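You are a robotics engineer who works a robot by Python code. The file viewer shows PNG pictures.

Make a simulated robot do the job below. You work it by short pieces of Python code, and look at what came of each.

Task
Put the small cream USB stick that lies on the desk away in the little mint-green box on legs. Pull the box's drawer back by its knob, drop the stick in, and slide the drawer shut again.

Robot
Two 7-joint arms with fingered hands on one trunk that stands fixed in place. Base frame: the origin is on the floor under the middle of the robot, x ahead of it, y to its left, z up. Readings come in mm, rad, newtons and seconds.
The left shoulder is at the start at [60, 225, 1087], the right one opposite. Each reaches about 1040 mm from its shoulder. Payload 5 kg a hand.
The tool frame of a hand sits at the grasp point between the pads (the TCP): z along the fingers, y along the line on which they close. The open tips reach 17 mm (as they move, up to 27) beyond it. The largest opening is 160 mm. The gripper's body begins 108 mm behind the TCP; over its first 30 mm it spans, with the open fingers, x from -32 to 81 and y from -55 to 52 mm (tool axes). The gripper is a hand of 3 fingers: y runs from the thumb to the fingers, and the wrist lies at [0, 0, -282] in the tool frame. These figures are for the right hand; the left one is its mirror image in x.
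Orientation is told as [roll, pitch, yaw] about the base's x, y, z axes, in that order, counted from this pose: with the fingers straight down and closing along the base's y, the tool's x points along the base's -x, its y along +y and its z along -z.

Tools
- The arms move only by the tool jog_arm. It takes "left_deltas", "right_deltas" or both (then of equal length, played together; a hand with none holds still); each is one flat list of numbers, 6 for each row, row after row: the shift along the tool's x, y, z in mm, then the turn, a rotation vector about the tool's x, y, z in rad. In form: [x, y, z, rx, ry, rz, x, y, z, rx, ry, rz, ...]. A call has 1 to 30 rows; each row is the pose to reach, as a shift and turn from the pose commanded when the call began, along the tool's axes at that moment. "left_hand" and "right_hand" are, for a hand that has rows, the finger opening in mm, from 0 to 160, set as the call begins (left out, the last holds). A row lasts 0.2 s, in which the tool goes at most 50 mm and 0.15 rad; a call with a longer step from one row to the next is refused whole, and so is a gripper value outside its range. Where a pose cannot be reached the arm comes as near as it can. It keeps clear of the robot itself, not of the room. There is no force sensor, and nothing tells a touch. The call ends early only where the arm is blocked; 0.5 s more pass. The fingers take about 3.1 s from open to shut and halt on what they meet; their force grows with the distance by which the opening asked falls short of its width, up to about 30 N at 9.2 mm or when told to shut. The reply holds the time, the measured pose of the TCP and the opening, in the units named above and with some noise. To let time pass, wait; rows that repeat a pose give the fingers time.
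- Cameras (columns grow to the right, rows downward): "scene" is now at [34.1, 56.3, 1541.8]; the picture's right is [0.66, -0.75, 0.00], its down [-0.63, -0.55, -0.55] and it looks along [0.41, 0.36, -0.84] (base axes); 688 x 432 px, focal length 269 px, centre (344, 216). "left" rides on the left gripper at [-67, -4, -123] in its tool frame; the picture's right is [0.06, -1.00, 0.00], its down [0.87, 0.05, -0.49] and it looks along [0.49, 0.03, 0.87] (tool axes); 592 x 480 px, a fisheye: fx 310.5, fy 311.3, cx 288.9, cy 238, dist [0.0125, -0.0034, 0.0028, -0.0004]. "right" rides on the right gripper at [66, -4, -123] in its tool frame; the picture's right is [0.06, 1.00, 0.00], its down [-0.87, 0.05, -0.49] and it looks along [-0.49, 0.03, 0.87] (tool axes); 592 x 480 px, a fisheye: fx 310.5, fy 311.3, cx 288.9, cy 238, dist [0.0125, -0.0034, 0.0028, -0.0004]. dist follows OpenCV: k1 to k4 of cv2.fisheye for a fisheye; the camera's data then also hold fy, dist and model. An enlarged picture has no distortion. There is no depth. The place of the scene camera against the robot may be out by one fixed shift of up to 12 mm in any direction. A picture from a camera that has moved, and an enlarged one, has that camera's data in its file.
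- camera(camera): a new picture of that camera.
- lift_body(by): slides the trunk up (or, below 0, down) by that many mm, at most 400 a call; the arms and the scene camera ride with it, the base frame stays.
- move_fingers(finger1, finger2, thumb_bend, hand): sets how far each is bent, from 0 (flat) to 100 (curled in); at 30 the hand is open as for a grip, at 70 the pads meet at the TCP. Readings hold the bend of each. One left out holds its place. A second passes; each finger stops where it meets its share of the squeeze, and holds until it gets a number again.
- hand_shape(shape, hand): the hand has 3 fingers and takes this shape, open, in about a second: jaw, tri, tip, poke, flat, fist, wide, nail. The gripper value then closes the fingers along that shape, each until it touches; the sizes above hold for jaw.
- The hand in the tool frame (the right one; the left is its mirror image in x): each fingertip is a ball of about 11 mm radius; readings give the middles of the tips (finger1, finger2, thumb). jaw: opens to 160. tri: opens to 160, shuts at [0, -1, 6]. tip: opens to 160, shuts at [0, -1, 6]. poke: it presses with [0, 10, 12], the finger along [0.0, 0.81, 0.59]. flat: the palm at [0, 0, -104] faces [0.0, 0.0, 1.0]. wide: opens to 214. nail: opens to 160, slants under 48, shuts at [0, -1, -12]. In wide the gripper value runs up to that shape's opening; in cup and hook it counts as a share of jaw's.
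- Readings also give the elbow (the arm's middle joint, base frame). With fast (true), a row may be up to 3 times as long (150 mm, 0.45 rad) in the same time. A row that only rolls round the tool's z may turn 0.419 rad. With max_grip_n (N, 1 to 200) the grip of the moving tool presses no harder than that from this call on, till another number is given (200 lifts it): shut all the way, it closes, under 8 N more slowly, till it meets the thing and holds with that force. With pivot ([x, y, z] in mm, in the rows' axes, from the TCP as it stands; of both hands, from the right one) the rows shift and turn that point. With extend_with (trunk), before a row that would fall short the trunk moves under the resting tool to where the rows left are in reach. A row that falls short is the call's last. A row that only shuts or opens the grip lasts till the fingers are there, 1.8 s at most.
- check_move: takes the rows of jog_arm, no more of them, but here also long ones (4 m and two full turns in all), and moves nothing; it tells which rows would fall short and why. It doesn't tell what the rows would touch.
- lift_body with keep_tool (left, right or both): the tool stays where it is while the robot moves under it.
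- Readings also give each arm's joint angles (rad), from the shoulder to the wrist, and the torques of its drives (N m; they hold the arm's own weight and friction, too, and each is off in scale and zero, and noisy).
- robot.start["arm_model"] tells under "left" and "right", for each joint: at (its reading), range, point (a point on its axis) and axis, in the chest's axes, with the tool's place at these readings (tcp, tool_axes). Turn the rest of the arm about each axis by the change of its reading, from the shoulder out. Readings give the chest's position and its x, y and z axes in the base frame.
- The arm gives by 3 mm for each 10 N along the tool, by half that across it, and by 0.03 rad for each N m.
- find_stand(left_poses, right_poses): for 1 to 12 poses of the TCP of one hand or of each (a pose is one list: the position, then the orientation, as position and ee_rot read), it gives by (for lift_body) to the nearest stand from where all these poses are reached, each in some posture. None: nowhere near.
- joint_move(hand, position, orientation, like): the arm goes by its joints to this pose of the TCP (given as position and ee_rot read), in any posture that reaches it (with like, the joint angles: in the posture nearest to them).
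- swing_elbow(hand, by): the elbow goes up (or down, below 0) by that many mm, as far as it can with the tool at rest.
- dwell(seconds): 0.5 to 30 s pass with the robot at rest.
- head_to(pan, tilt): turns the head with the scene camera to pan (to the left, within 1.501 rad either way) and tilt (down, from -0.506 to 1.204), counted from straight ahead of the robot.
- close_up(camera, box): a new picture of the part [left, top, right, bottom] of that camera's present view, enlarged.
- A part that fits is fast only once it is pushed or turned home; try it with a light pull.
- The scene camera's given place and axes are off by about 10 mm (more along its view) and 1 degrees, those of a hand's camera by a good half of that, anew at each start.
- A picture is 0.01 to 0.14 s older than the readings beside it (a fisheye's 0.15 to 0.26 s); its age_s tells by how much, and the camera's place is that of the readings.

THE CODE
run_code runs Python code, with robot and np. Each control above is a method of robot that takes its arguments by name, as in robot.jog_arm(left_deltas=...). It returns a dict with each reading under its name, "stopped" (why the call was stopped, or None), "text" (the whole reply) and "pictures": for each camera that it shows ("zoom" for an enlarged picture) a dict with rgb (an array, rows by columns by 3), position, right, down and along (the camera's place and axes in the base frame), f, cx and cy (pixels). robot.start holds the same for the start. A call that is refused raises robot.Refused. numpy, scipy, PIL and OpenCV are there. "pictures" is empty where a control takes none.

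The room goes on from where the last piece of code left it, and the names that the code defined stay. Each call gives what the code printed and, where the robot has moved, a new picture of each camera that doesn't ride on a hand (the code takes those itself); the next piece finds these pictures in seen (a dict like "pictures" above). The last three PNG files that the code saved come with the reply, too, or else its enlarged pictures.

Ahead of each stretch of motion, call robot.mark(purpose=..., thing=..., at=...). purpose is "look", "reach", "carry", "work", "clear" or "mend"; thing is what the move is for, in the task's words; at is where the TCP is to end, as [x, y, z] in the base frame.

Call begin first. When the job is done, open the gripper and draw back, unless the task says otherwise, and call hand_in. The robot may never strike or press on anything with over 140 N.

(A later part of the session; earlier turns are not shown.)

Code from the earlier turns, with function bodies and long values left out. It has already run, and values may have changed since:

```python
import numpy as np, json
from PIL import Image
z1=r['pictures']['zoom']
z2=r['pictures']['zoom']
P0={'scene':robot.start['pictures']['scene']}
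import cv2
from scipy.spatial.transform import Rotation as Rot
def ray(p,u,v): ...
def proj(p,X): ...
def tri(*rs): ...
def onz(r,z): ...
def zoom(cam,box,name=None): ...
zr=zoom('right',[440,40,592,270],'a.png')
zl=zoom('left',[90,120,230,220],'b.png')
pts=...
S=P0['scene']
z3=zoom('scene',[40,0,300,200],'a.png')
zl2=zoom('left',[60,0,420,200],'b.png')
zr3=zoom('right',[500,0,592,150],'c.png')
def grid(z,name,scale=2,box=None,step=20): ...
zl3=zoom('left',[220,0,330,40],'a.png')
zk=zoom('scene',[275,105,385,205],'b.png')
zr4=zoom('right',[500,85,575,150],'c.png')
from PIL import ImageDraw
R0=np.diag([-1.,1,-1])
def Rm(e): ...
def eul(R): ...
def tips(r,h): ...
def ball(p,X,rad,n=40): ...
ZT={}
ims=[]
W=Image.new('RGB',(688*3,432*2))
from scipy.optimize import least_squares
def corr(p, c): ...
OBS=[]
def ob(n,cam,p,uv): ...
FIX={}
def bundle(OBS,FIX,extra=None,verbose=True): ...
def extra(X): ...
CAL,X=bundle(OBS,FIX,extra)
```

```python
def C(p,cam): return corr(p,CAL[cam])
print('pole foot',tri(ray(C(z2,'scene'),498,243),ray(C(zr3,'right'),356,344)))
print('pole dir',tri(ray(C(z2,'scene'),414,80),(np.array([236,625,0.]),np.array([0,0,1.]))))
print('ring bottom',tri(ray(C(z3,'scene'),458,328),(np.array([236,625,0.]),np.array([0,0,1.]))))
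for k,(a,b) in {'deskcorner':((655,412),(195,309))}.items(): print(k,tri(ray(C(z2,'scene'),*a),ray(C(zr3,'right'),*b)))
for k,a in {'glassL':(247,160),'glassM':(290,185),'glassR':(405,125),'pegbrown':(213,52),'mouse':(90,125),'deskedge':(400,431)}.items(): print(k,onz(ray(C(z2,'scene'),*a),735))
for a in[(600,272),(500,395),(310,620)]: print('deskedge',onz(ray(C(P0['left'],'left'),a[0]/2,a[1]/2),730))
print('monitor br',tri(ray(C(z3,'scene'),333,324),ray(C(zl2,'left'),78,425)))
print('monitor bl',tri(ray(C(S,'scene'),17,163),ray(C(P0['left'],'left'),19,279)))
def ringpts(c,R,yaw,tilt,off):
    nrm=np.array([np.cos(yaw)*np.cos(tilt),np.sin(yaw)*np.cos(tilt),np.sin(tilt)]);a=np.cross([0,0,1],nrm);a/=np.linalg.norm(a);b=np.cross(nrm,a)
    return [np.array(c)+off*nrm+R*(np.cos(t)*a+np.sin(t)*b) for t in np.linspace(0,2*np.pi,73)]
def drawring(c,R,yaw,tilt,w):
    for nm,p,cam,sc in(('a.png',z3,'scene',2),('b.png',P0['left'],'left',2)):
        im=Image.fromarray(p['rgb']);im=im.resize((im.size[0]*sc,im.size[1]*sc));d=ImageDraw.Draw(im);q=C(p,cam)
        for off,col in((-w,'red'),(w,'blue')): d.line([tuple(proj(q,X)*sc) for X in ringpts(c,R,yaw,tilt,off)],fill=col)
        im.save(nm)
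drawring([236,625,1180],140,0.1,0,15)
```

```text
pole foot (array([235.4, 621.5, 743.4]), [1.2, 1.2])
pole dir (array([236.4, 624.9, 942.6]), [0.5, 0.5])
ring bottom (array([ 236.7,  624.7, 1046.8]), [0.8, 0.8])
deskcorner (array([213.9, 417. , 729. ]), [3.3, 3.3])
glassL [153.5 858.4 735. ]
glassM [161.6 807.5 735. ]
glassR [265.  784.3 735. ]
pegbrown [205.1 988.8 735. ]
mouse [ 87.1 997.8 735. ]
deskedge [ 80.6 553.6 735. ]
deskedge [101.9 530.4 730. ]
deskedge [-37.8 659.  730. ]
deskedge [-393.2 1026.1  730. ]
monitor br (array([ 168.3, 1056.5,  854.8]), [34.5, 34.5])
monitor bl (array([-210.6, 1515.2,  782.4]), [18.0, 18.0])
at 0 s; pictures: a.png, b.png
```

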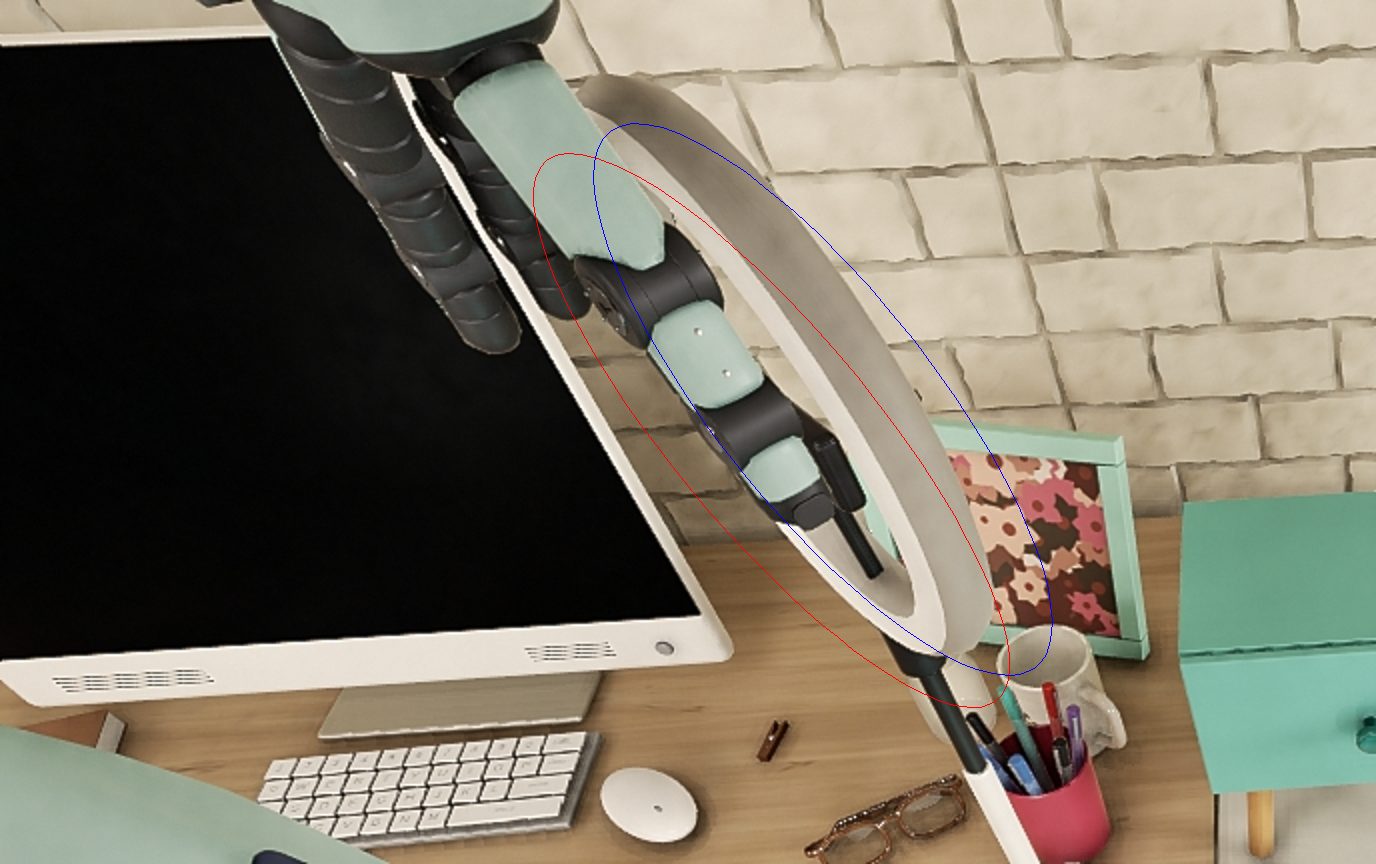

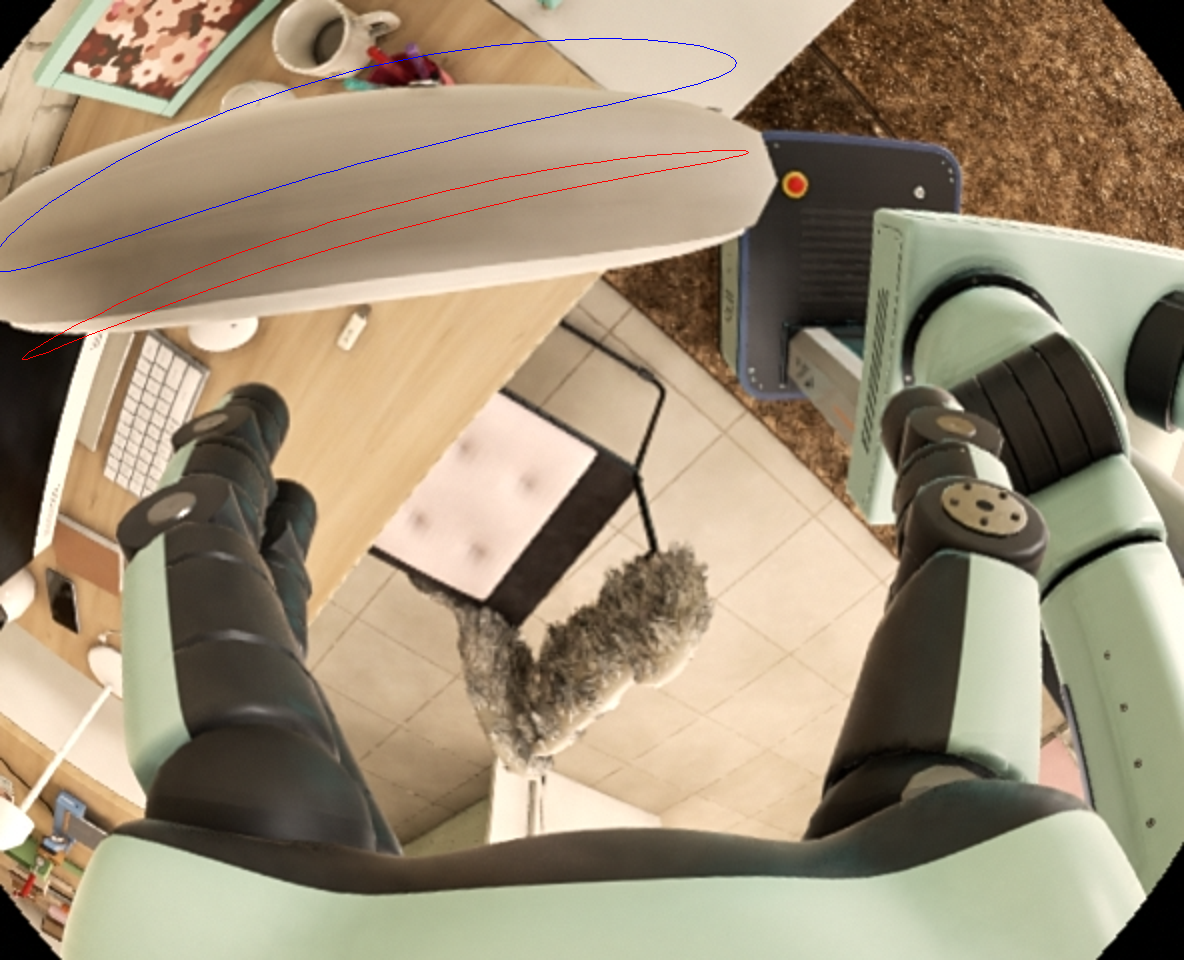

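```python
sil_s=[(600,75),(650,78),(700,110),(770,185),(850,290),(915,395),(965,490),(992,590),(985,635),(955,656),(880,628),(830,585),(780,522)]
sil_l=[(0,205),(100,150),(220,112),(350,92),(480,85),(620,92),(720,112),(762,135),(776,180),(750,228),(600,268),(400,298),(200,324),(80,332),(10,322)]
def sd(poly,pt): return cv2.pointPolygonTest(poly,(float(pt[0]),float(pt[1])),True)
def ringres(x):
    c=x[:3];R,yaw,tilt,w=x[3:7]
    P=ringpts(c,R,yaw,tilt,-w)+ringpts(c,R,yaw,tilt,w)
    r=[]
    q=C(z3,'scene');H=cv2.convexHull(np.array([proj(q,X)*2 for X in P],np.float32));r+=[sd(H,p) for p in sil_s]
    q=C(P0['left'],'left');qq=dict(q);qq.pop('model');qq['f']=qq['fy']=400
    H=cv2.convexHull(np.array([proj(qq,X) for X in P],np.float32))
    for p in sil_l:
        o,d=ray(q,p[0]/2,p[1]/2);r.append(sd(H,proj(qq,o+d*100)))
    r+=[(c[0]-236)/4,(c[1]-625)/4]
    return r
s=least_squares(ringres,[236,625,1200,145,0,0,14],diff_step=1e-3,x_scale=[1,1,1,1,.01,.01,1])
print(np.round(s.x,3).tolist(),np.array(s.fun))
RING=s.x
drawring(s.x[:3],*s.x[3:7])
```

```text
[235.629, 613.058, 1213.756, 126.52, -0.061, -0.004, 14.11] [-10.    0.7  -0.2   1.1   0.3   0.7  -0.9   4.6  -1.4  -3.7   2.5  -1.7
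   1.5  15.3  -2.6  -7.7  -5.6  -3.6  -1.3   4.4   7.2  -5.1   6.1  -4.8
  -8.5  -6.6   1.4  16.3  -0.1  -3. ]
at 0 s; pictures: a.png, b.png
```

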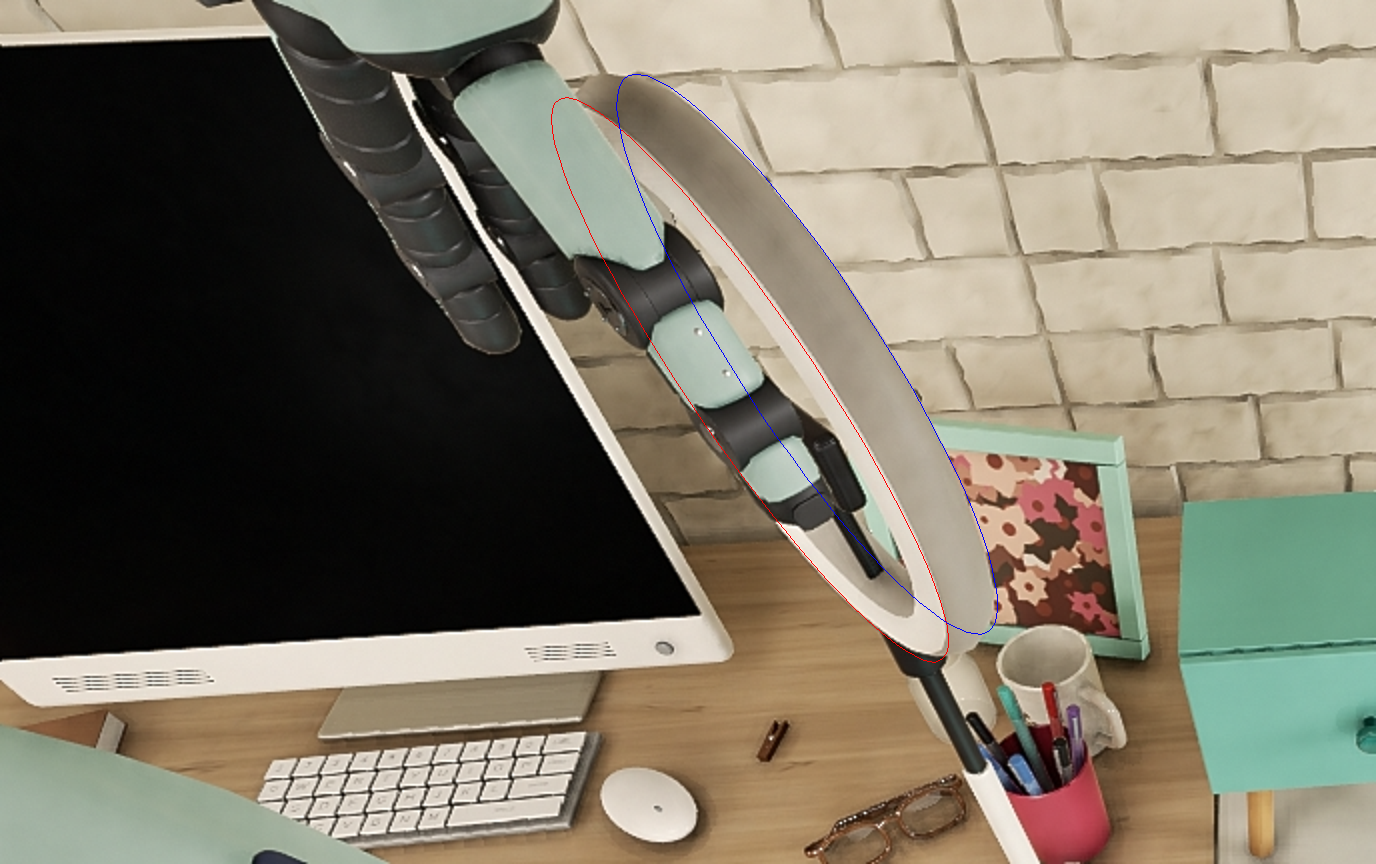

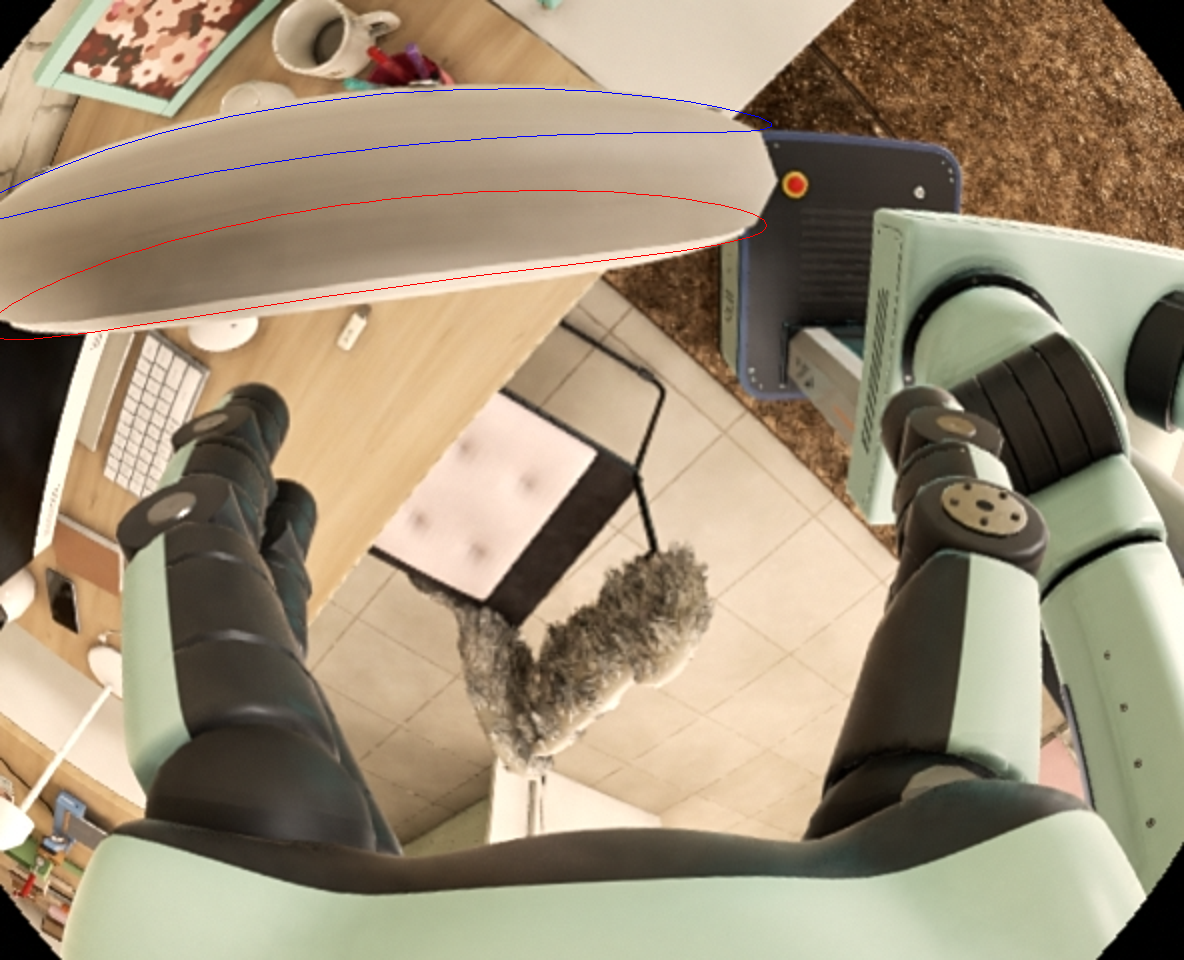

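```python
AM=robot.start['arm_model']
def fk(h,q,chest=(-1.8,0.3,1097.5)):
    m=AM[h];R=np.eye(3);t=np.zeros(3);P=[]
    for a,p,q0,qi in zip(m['axis'],m['point'],m['at'],q):
        a=np.array(a);a=a/np.linalg.norm(a);p=np.array(p)
        P.append(R@p+t)
        Ri=Rot.from_rotvec(a*(qi-q0)).as_matrix()
        t=t+R@(p-Ri@p);R=R@Ri
    c=np.array(chest)
    return R@np.array(m['tcp'])+t+c, R@np.array(m['tool_axes']).T, [x+c for x in P]
last=robot.start
print(fk('left',last['left_joint angles'])[0],fk('right',last['right_joint angles'])[0])
def unit(v): v=np.array(v,float);return v/np.linalg.norm(v)
uvec=unit(X['ftr']-X['ftl']);uvec[2]=0;uvec=unit(uvec);nvec=np.array([-uvec[1],uvec[0],0])
print(np.degrees(np.arctan2(nvec[1],nvec[0])), np.degrees(np.arctan2(*(X['tbl']-X['ftl'])[1::-1])), np.degrees(np.arctan2(*(X['tbr']-X['ftr'])[1::-1])))
def knobR(az,pitch):
    az,pitch=np.radians([az,pitch]);d=np.array([np.cos(pitch)*np.cos(az),np.cos(pitch)*np.sin(az),-np.sin(pitch)])
    y=unit(np.cross(nvec,d));return np.array([np.cross(y,d),y,d]).T
CMD={h:(np.array(last[h+'_position']),Rm(last[h+'_ee_rot'])) for h in('left','right')}
def rows(h,poses,base=None):
    p0,R0_=base or CMD[h];out=[]
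    for p,R in poses: out+=list(R0_.T@(np.array(p)-p0))+list(Rot.from_matrix(R0_.T@R).as_rotvec())
    return [float(v) for v in out]
K=X['knob']
for az,pt in((75,25),(70,20),(65,25),(80,10)):
    R=knobR(az,pt);print(az,pt,'off axis',np.degrees(np.arccos(R[:,2]@nvec)),np.round(eul(R),2).tolist(),'wrist',K-282*R[:,2],K-282*R[:,2]-110*nvec)
    r=robot.check_move(right_deltas=rows('right',[(K-80*R[:,2],R),(K,R),(K-110*nvec,R)]));print(r['text'])
print({k:v for k,v in r.items() if k!='text'})
```

```text
[ 164.6  545.4 1280.4] [ 528.5   51.8 1192.9]
45.93398115748312 45.65989093709707 45.285580320395
75 25 off axis 37.6114361528946 [1.04, -0.58, 0.05] wrist [ 380.2  209.4 1031.5] [ 303.7  130.4 1031.5]
every row is in reach
right fingertips at the last pose, as now bent (base frame): [[315.0, 426.0, 965.0], [340.0, 428.0, 982.0], [417.0, 338.0, 843.0]]
70 20 off axis 30.906018363128194 [1.14, -0.61, -0.09] wrist [ 355.7  207.3 1008.7] [ 279.2  128.3 1008.7]
every row is in reach
right fingertips at the last pose, as now bent (base frame): [[317.0, 427.0, 968.0], [342.0, 424.0, 985.0], [416.0, 340.0, 841.0]]
65 25 off axis 31.064130073052432 [0.94, -0.78, 0.04] wrist [ 338.3  224.7 1031.5] [ 261.8  145.6 1031.5]
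every row is in reach
right fingertips at the last pose, as now bent (base frame): [[309.0, 434.0, 950.0], [331.0, 435.0, 971.0], [426.0, 329.0, 856.0]]
80 10 off axis 35.33271116368136 [1.39, -0.25, -0.13] wrist [398.1 182.8 961.2] [321.6 103.8 961.2]
every row is in reach
right fingertips at the last pose, as now bent (base frame): [[338.0, 405.0, 993.0], [366.0, 401.0, 1000.0], [391.0, 364.0, 823.0]]
{'stopped': None, 'every row is in reach': '', 'right fingertips at the last pose, as now bent (base frame)': [[338.0, 405.0, 993.0], [366.0, 401.0, 1000.0], [391.0, 364.0, 823.0]], 'pictures': {}}
at 0 s; pictures: scene
```

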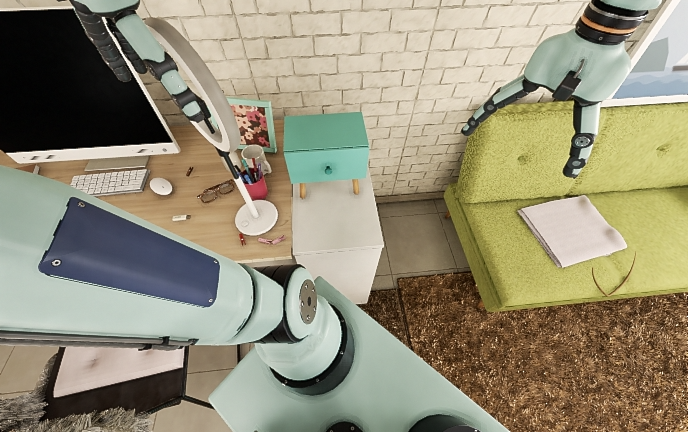

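```python
RK=knobR(70,20)
robot.mark(purpose='reach',thing="the drawer's knob",at=[float(v) for v in K])
last=robot.hand_shape(shape='tip',hand='right')
print(last['text'])
p=robot.camera(camera='right')['pictures']['right'];Image.fromarray(p['rgb']).save('a.png')
```

```text
time: 0.9
left_position: [166.7, 545.9, 1300.3]
left_ee_rot: [-0.002, -0.003, 0.001]
left_finger_gap: 159.6
left_shape: jaw
left_bend: [30.0, 30.0, 30.0]
left_fingertips: [[-14.7, 91.5, 5.5], [14.4, 90.9, 5.8], [0.1, -92.3, 6.1]]
left_joint angles: [0.627, -0.438, -0.12, 1.569, -1.079, 2.187, -0.037]
left_joint torques: [-0.02, -6.39, 3.76, -8.3, 0.08, -0.06, -0.12]
left_elbow: [-52.0, 284.8, 1469.3]
right_position: [529.2, 51.6, 1212.4]
right_ee_rot: [-0.001, -0.001, 0.0]
right_finger_gap: 159.8
right_shape: tip
right_bend: [30.0, 30.0, 30.0]
right_fingertips: [[14.5, 89.6, 6.4], [-15.3, 89.6, 5.9], [0.6, -91.8, 5.2]]
right_joint angles: [-0.787, 0.606, -0.152, 1.168, -0.819, 1.939, -1.531]
right_joint torques: [-7.08, -22.36, 0.9, -8.16, -0.11, 0.22, 0.46]
right_elbow: [248.3, -161.1, 1438.9]
trunk travel left (down, up): [-475.0, 115.0]
chest position: [-1.8, 0.3, 1097.5]
chest axes: [[1.0, 0.0, 0.0], [0.0, 1.0, -0.0001], [0.0, 0.0001, 1.0]]
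head pan, tilt: [0.719, 0.99]
at 1 s; pictures: scene, a.png
```

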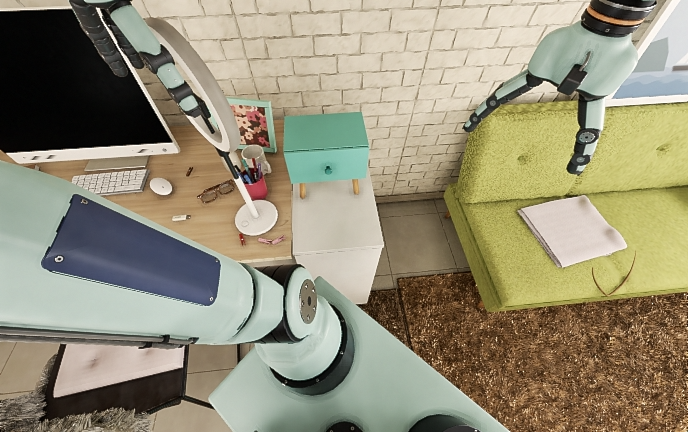

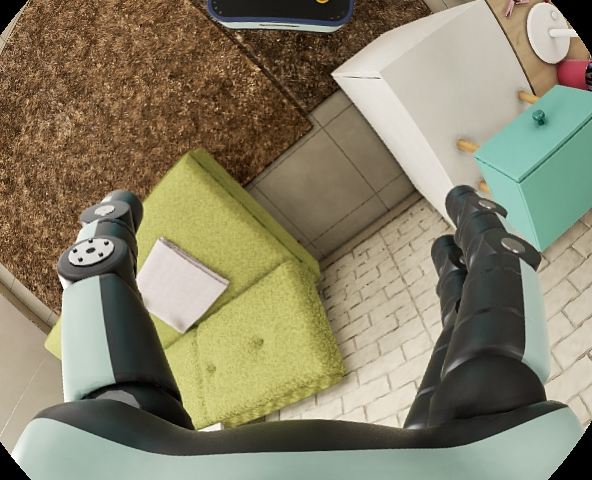

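```python
from scipy.spatial.transform import Slerp
from scipy.interpolate import CubicSpline
print(fk('left',last['left_joint angles'])[0],fk('right',last['right_joint angles'])[0],p['position'])
def timed(fn,vmax=40,wmax=0.12,ramp=0.3,nmin=2):
    # fn(s)->(p,R), s in 0..1; returns poses at rows with soft start and end
    ss=np.linspace(0,1,401);Q=[fn(s) for s in ss]
    c=np.array([max(np.linalg.norm(Q[i+1][0]-Q[i][0])/vmax,Rot.from_matrix(Q[i][1].T@Q[i+1][1]).magnitude()/wmax) for i in range(400)])
    L=np.r_[0,np.cumsum(c+1e-9)];n=max(nmin,int(np.ceil(L[-1]/(1-ramp))))
    t=np.linspace(0,1,2001);v=np.minimum(1,np.minimum(t,1-t)/ramp);v=0.5-0.5*np.cos(np.pi*v);v=0.12+0.88*v
    a=np.r_[0,np.cumsum(v[1:]+v[:-1])];a/=a[-1]
    return [fn(float(np.interp(np.interp(k/n,t,a)*L[-1],L,ss))) for k in range(1,n+1)]
def bez(P,s):
    P=[np.array(x,float) for x in P]
    while len(P)>1: P=[a*(1-s)+b*s for a,b in zip(P[:-1],P[1:])]
    return P[0]
def slerp(Ra,Rb,s): return Ra@Rot.from_rotvec(s*Rot.from_matrix(Ra.T@Rb).as_rotvec()).as_matrix()
def sm(s,a=0,b=1):
    s=np.clip((s-a)/(b-a),0,1);return s*s*(3-2*s)
def show(r,h):
    print(h,'t',r['time'],'stopped',r['stopped'],'pos',r[h+'_position'],'rot',r[h+'_ee_rot'],'gap',r[h+'_finger_gap'],'tips',r[h+'_fingertips'],'bend',r[h+'_bend'])
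    print('  q',r[h+'_joint angles'],'tau',r[h+'_joint torques'],'elbow',r[h+'_elbow'],'chest',r['chest position'])
    print('  cmd',CMD[h][0],'err(tool)',CMD[h][1].T@(np.array(r[h+'_position'])-CMD[h][0]),'fk',fk(h,r[h+'_joint angles'],r['chest position'])[0])
def go(h,poses,grip=None,**kw):
    global last
    a={h+'_deltas':rows(h,poses)}
    if grip is not None: a[h+'_hand']=grip
    last=robot.jog_arm(**a,**kw)
    CMD[h]=(np.array(poses[-1][0],float),poses[-1][1])
    show(last,h);return last
CMD={h:(np.array(last[h+'_position']),Rm(last[h+'_ee_rot'])) for h in('left','right')}
p0,Ra=CMD['right'];d=RK[:,2];pre=K-75*d
path=timed(lambda s:(bez([p0,p0+(pre-p0)*0.3+[-25,-20,0],pre-100*d,pre],s),slerp(Ra,RK,sm(s,-0.15,0.95))),vmax=42,wmax=0.125)
print(len(path));print(robot.check_move(right_deltas=rows('right',path))['text'])
go('right',path,grip=56)
PR1=robot.camera(camera='right')['pictures']['right'];print(PR1['position'],Rm(last['right_ee_rot']).T@(PR1['position']-last['right_position']))
Image.fromarray(PR1['rgb']).resize((1184,960),Image.LANCZOS).save('a.png')
```

```text
[ 164.9  545.2 1289.1] [ 526.7   51.9 1200.8] [ 463.1   47.2 1335.3]
17
every row is in reach
right fingertips at the last pose, as now bent (base frame): [[369.0, 439.0, 985.0], [393.0, 437.0, 1002.0], [468.0, 353.0, 858.0]]
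right t 4.6 stopped None pos [422.0, 391.9, 939.6] rot [1.144, -0.608, -0.094] gap 56.5 tips [[14.8, 38.1, 6.0], [-15.1, 38.3, 5.6], [0.0, -39.6, 4.8]] bend [56.0, 56.0, 56.0]
  q [-0.639, 1.077, 0.269, 2.047, 0.058, -0.934, -0.848] tau [-6.77, -26.91, 5.2, -3.53, -0.51, -1.33, 0.48] elbow [351.7, -60.3, 1312.6] chest [-0.1, -0.2, 1097.5]
  cmd [422.2 390.1 937.9] err(tool) [-0.6  2.2  1. ] fk [421.8 391.5 928.6]
[331.  287.1 939.9] [  66.1   -4.5 -122. ]
at 5 s; pictures: scene, a.png
```

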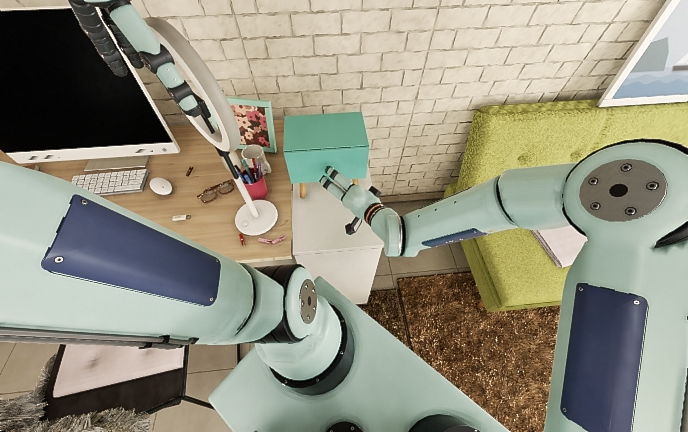

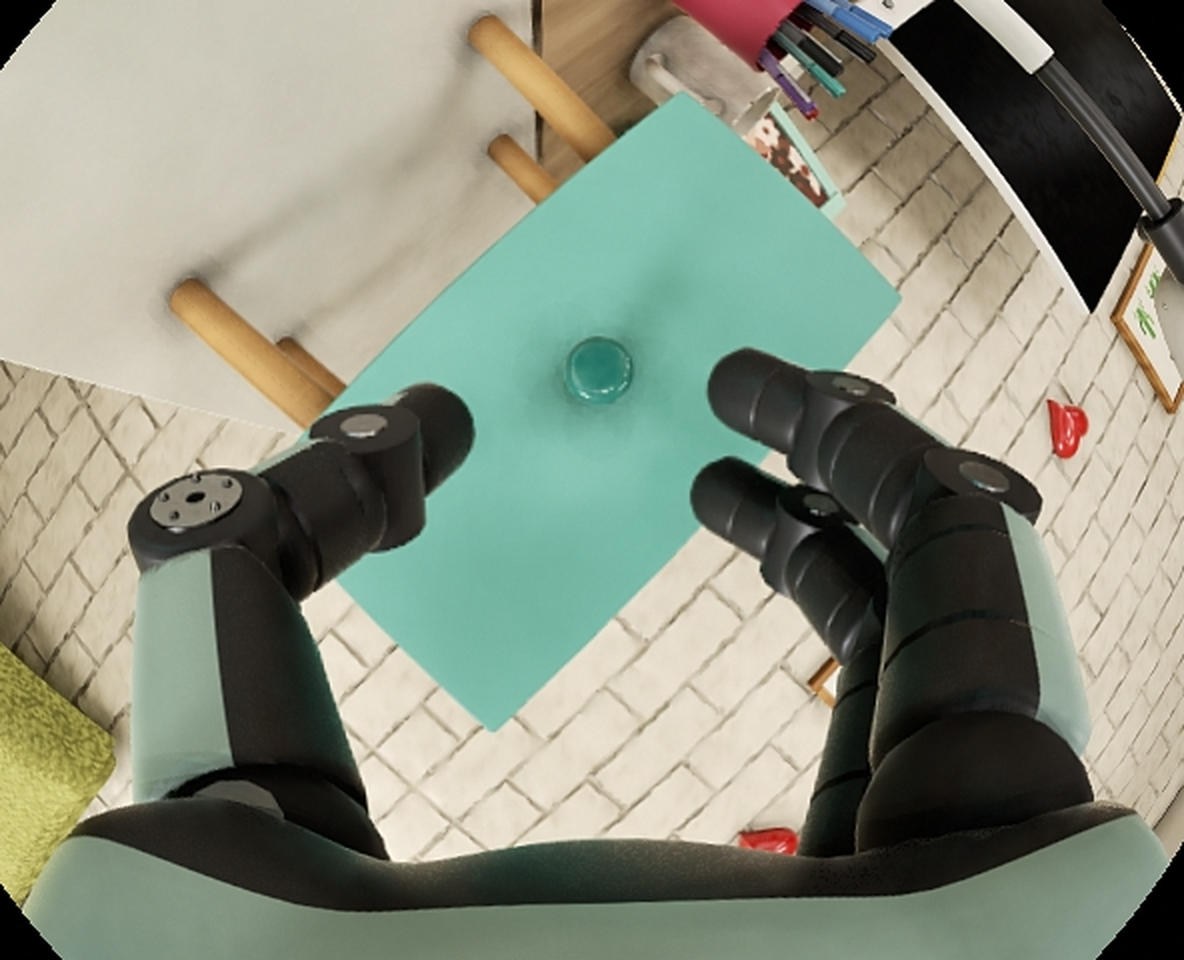

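```python
za=zoom('right',[230,130,380,280]);
im=Image.fromarray(za['rgb']).resize((1184,1184),Image.LANCZOS);d_=ImageDraw.Draw(im);q=C(za,'right')
for T in tips(last,'right'): d_.line([tuple(2*np.array(x)) for x in ball(q,T,11)],fill='red')
d_.line([tuple(2*np.array(x)) for x in ball(q,K,12.3)],fill='blue');im.save('a.png')
print([proj(q,T) for T in tips(last,'right')],proj(q,K),za['f'])
zb=zoom('right',[200,20,480,390]);Image.fromarray(zb['rgb']).resize((1184,1184),Image.LANCZOS).save('b.png')
print({k:proj(C(zb,'right'),X[k])*2 for k in('fbl','ftl','ftr','fbr')})
zs=zoom('scene',[275,130,389,202],'c.png')
```

```text
[array([595.6, 291.6]), array([547.9, 500.2]), array([-47. , 367.7])] [246.1 199.8] 1151.3
{'fbl': array([535.4, 159.4]), 'ftl': array([846.4, 476.1]), 'ftr': array([ 276.3, 1055.3]), 'fbr': array([-52.1, 731.2])}
at 5 s; pictures: a.png, b.png, c.png
```

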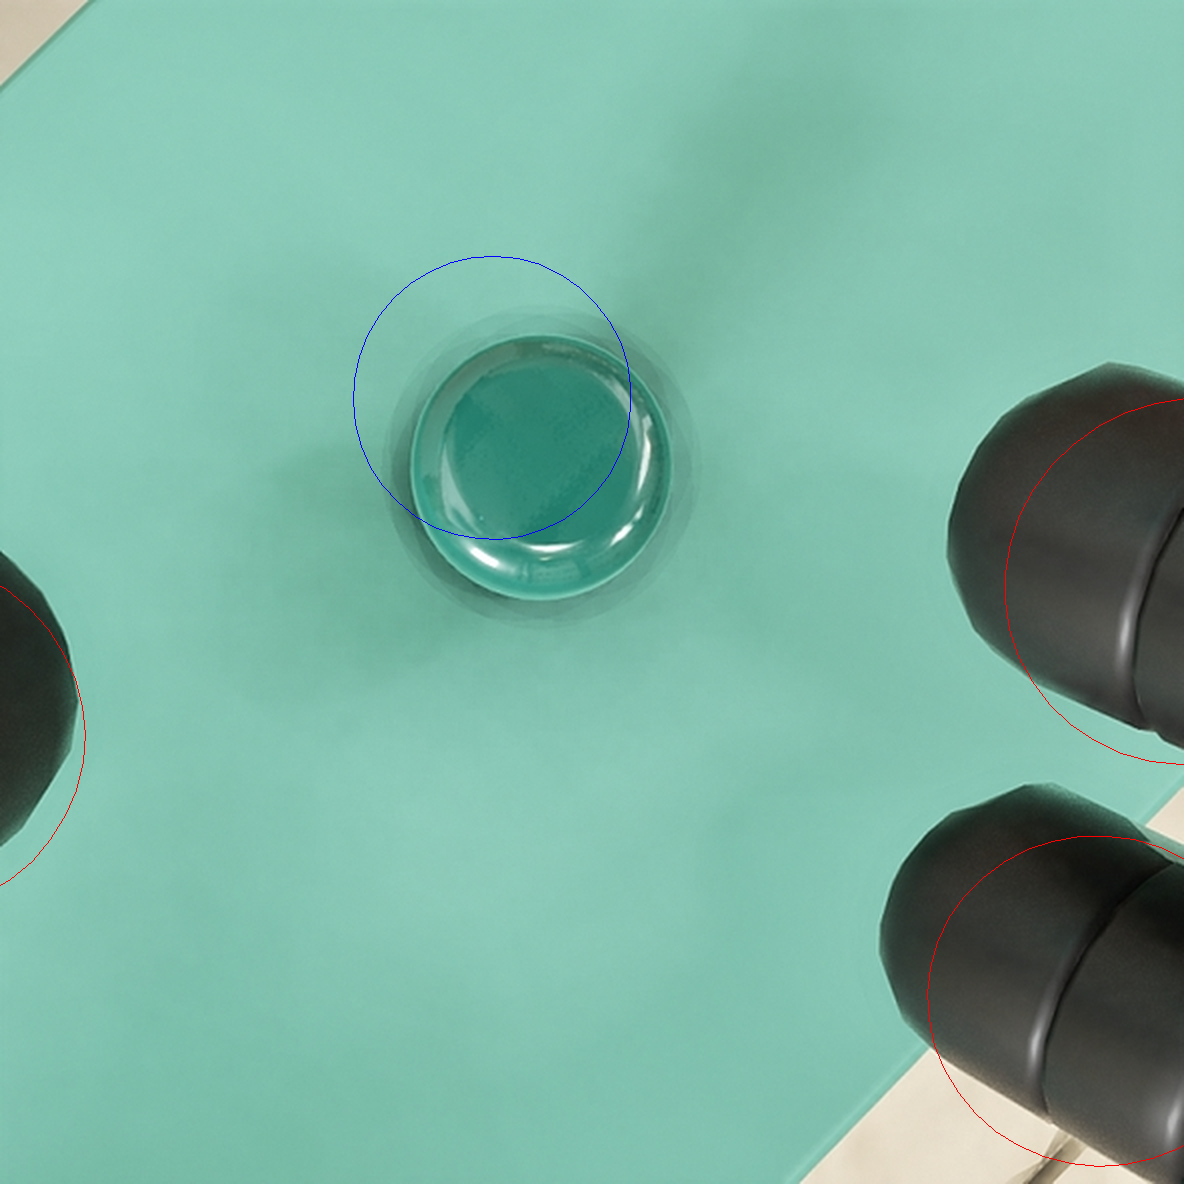

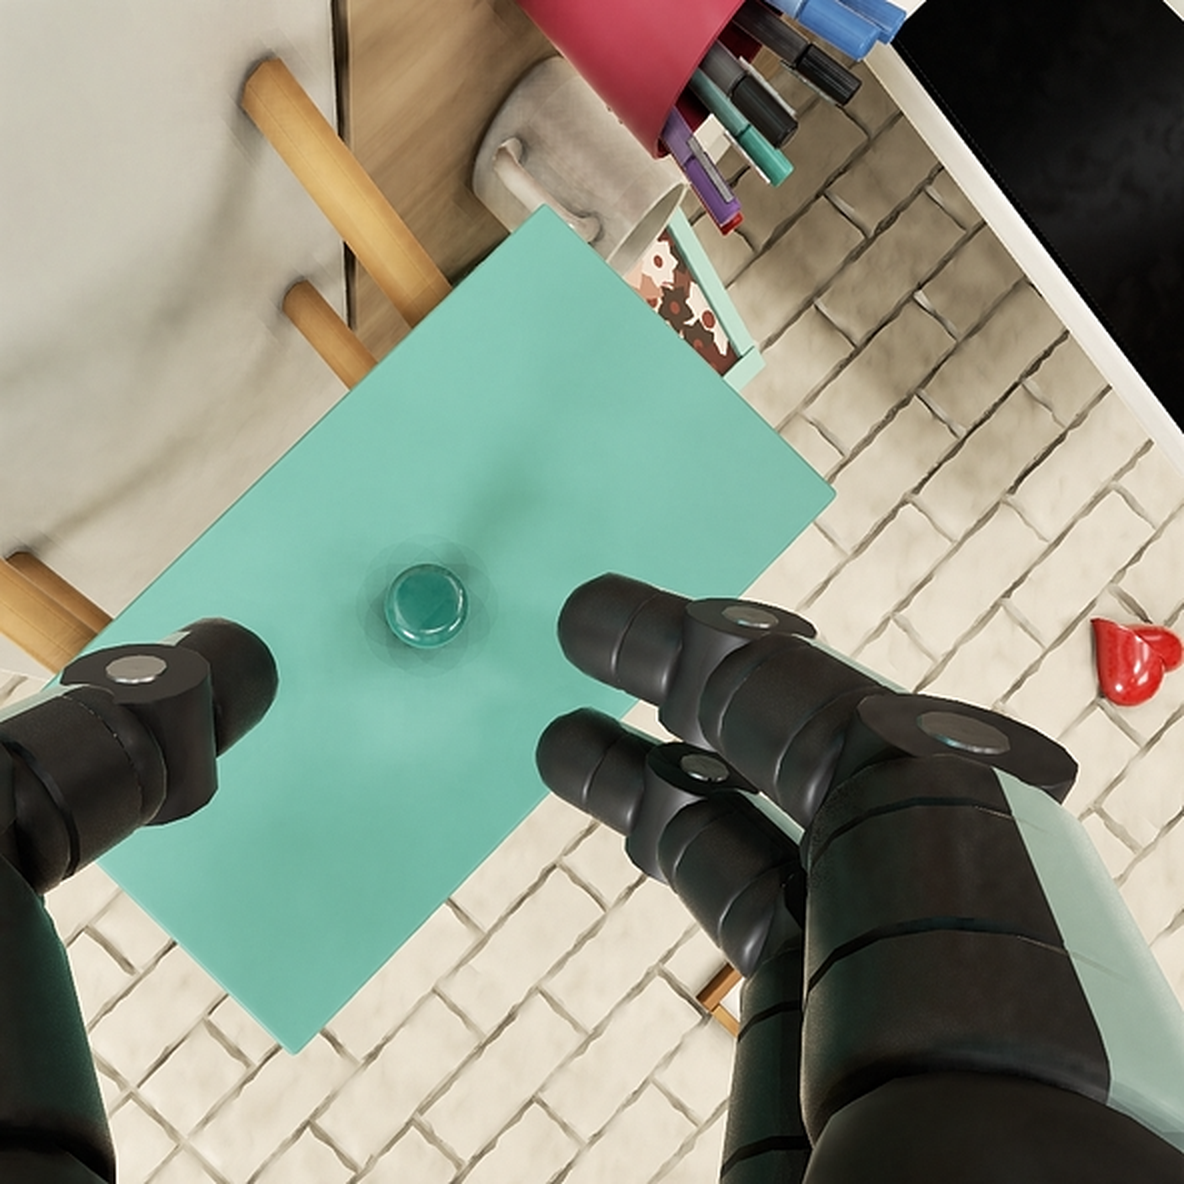

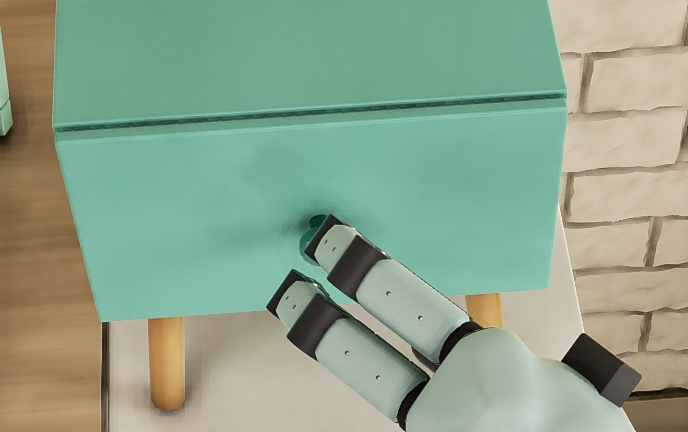

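```python
ob('knob','right',za,(541/2,467/2))
for k,uv in{'fbl':(545,204),'ftl':(837,492),'ftr':(293,1055)}.items(): ob(k,'right',zb,np.array(uv)/2)
T=tips(last,'right')
FIX['rb0']=T[0];FIX['rb2']=T[2];FIX['rb1']=T[1]
ob('rb0','right',za,(595.6-16,291.6-14));ob('rb2','right',za,(-47-16,367.7-14));ob('rb1','right',za,(547.9-14,500.2-18))
OBS=[o for o in OBS if o[0]!='cabfr']
CAL,X=bundle(OBS,FIX,extra)
im=Image.fromarray(zs['rgb']).resize((1376,864));d_=ImageDraw.Draw(im);q=C(zs,'scene')
for t in T: d_.line([tuple(2*np.array(x)) for x in ball(q,t,11)],fill='red')
im.save('a.png')
uvec=X['ftr']-X['ftl'];uvec[2]=0;uvec=unit(uvec);nvec=np.array([-uvec[1],uvec[0],0])
Fc=(X['ftl']+X['ftr']+X['fbl']+X['fbr'])/4;K=X['knob']
print('n',np.degrees(np.arctan2(nvec[1],nvec[0])),'front centre',Fc,'knob rel',(K-Fc)@uvec,(K-Fc)@nvec,(K-Fc)[2])
print('knob dia',260/2/za['f']*((K-C(za,'right')['position'])@za['along']))
for az,pt in((62,15),(58,15),(56,12),(60,8),(52,18)):
    R=knobR(az,pt);print(az,pt,'off axis',np.degrees(np.arccos(R[:,2]@nvec)),np.round(eul(R),2).tolist(),'wrist',K-282*R[:,2]-110*nvec,'cam',K-110*nvec+R@[66,0,-123])
    r=robot.check_move(right_deltas=rows('right',[(K,R),(K-55*nvec,R),(K-110*nvec,R)]));print(r['text'].split('right fingertips')[0])
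```

```text
scene [ 2.4 -3.5  7.9] [-1.8 17.5 22.5]
left [-3.   1.3 -8.9] [  3.6 -10.9   8.5]
right [-4.3  0.4 -5. ] [-11.1   5.4   3.5]
estop [176.8 143.1 251.4] [('left', np.float64(1.4)), ('right', np.float64(1.2))]
fbl [374.8 557.5 855.7] [('scene', np.float64(1.0)), ('right', np.float64(1.7)), ('left', np.float64(1.4)), ('right', np.float64(1.5))]
fbr [551.3 384.7 855.5] [('scene', np.float64(2.1)), ('right', np.float64(0.2))]
framebr [500.2 801.3 751.7] [('left', np.float64(1.2)), ('scene', np.float64(3.1))]
ftl [374.3 557.5 988.3] [('scene', np.float64(2.9)), ('right', np.float64(0.8)), ('left', np.float64(2.5)), ('right', np.float64(0.6))]
ftr [551.4 385.1 988.1] [('scene', np.float64(1.5)), ('right', np.float64(0.8)), ('right', np.float64(0.3))]
kbd [  45.3 1045.1  737.3] [('scene', np.float64(0.1)), ('left', np.float64(0.1))]
knob [448.3 457.2 921.4] [('scene', np.float64(0.7)), ('right', np.float64(1.2)), ('left', np.float64(0.7)), ('right', np.float64(0.3))]
lampbtn [197.3 619.3 762.8] [('scene', np.float64(0.9)), ('right', np.float64(0.7))]
mousewheel [104.5 970.3 767.6] [('scene', np.float64(1.1)), ('left', np.float64(0.5))]
pegred [152.5 588.9 749.1] [('scene', np.float64(1.0)), ('right', np.float64(0.8))]
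tbl [491.8 678.  990.5] [('scene', np.float64(0.5)), ('right', np.float64(0.6))]
tbr [665.7 499.4 990.7] [('scene', np.float64(1.8)), ('right', np.float64(0.5))]
usb_end [ 52.1 841.7 745.2] [('scene', np.float64(1.0)), ('left', np.float64(0.5))]
usb_plug [ 96.6 802.6 745. ] [('scene', np.float64(1.0)), ('left', np.float64(0.5))]
[('left0', 'scene', np.float64(0.7)), ('left1', 'scene', np.float64(2.6)), ('left2', 'scene', np.float64(1.7)), ('right0', 'scene', np.float64(1.8)), ('right2', 'scene', np.float64(2.6)), ('left0', 'left', np.float64(6.5)), ('left2', 'left', np.float64(3.0)), ('right0', 'right', np.float64(4.0)), ('right2', 'right', np.float64(1.9)), ('rb0', 'right', np.float64(0.6)), ('rb2', 'right', np.float64(1.8)), ('rb1', 'right', np.float64(0.5))]
n 45.78081865529128 front centre [463.  471.2 921.9] knob rel -0.7945966584743002 -20.29124976598723 -0.4962594663514892
knob dia 23.686970051350595
62 15 off axis 21.954322869317224 [1.23, -0.7, -0.26] wrist [243.7 137.9 994.4] cam [266.9 286.6 910.8]
every row is in reach

58 15 off axis 19.25801936140453 [1.18, -0.83, -0.26] wrist [227.2 147.4 994.4] cam [265.7 289.  904.3]
every row is in reach

56 12 off axis 15.712956464502794 [1.26, -0.83, -0.36] wrist [217.3 149.7 980. ] cam [262.6 294.2 898.2]
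every row is in reach

60 8 off axis 16.274645928497574 [1.41, -0.5, -0.45] wrist [231.9 136.5 960.6] cam [258.3 298.  907. ]
every row is in reach

52 18 off axis 19.01042664105242 [0.8, -1.11, 0.06] wrist [ 206.4  167.  1008.5] cam [270.4 284.6 900.2]
every row is in reach
at 5 s; pictures: scene, a.png
```

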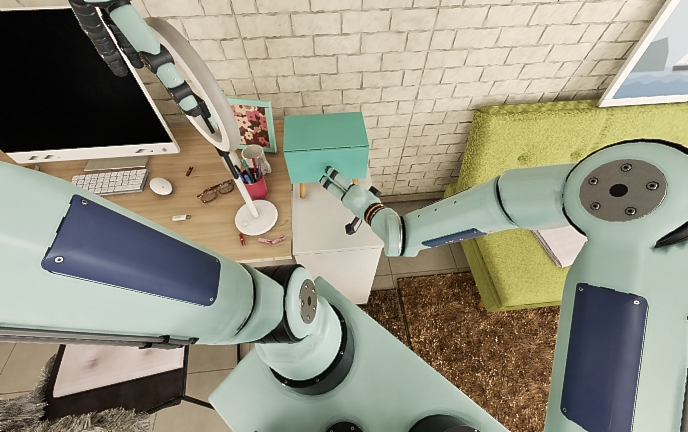

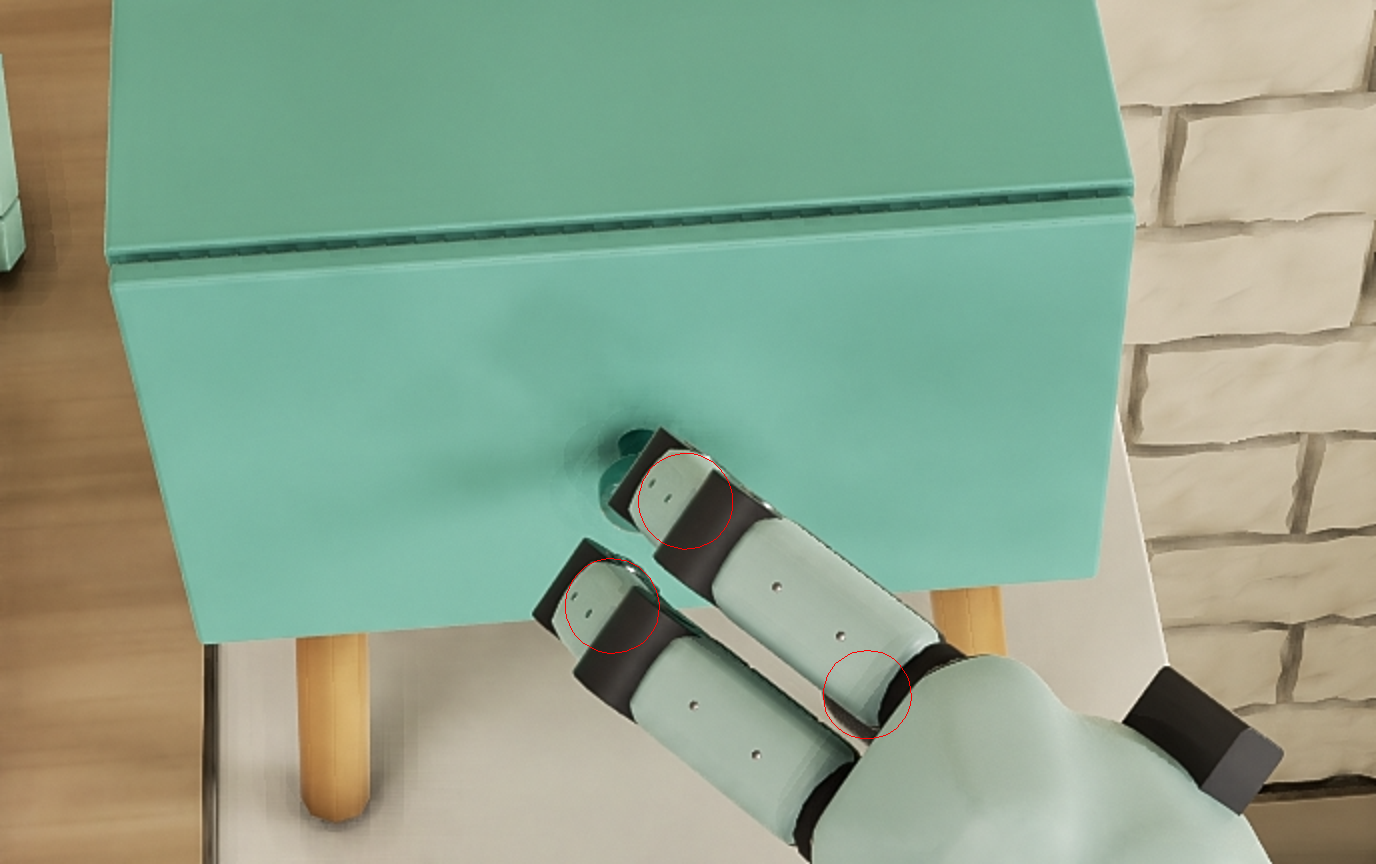

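```python
RK=knobR(58,15)
G=K+1.5*nvec-5.5*RK[:,2]-2*RK[:,1]
robot.mark(purpose='reach',thing="the drawer's knob",at=[float(v) for v in G])
p0,Ra=CMD['right']
path=timed(lambda s:(bez([p0,G-35*unit(nvec+RK[:,2]),G],s),slerp(Ra,RK,sm(s,-0.1,0.8))),vmax=16,wmax=0.07)
print(len(path),G)
go('right',path,grip=44)
PR2=robot.camera(camera='right')['pictures']['right']
za2=zoom('right',[200,140,400,320]);
im=Image.fromarray(za2['rgb']).resize((1184,1184),Image.LANCZOS);d_=ImageDraw.Draw(im);q=C(za2,'right')
for T in tips(last,'right'): d_.line([tuple(2*np.array(x)) for x in ball(q,T,11)],fill='red');print('tip rel knob u,n,z',(T-K)@uvec,(T-K)@nvec,(T-K)[2])
d_.line([tuple(2*np.array(x)) for x in ball(q,K,11.9)],fill='blue');im.save('a.png')
zs2=zoom('scene',[275,130,389,202],'c.png')
```

```text
8 [447.6 452.7 921.6]
right t 6.7 stopped None pos [446.9, 453.2, 924.2] rot [1.182, -0.837, -0.264] gap 44.8 tips [[15.5, 31.7, 5.7], [-14.7, 31.4, 5.7], [-0.5, -34.3, 4.8]] bend [59.0, 59.0, 59.0]
  q [-0.852, 1.236, 0.183, 1.847, 0.4, -1.133, -0.99] tau [-5.8, -30.03, 3.08, -6.21, -0.34, -1.17, 0.5] elbow [315.9, 24.4, 1278.0] chest [-0.4, -0.7, 1097.5]
  cmd [447.6 452.7 921.6] err(tool) [-1.4  2.3 -0.6] fk [446.3 452.6 913.2]
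tip rel knob u,n,z -33.28011443116183 -3.584584595783147 9.500120959624951
tip rel knob u,n,z -15.371656224852789 6.2501665204086665 31.74185639451059
tip rel knob u,n,z 28.065010186741493 0.9655815083912181 -19.290184249565527
at 7 s; pictures: scene, a.png, c.png
```

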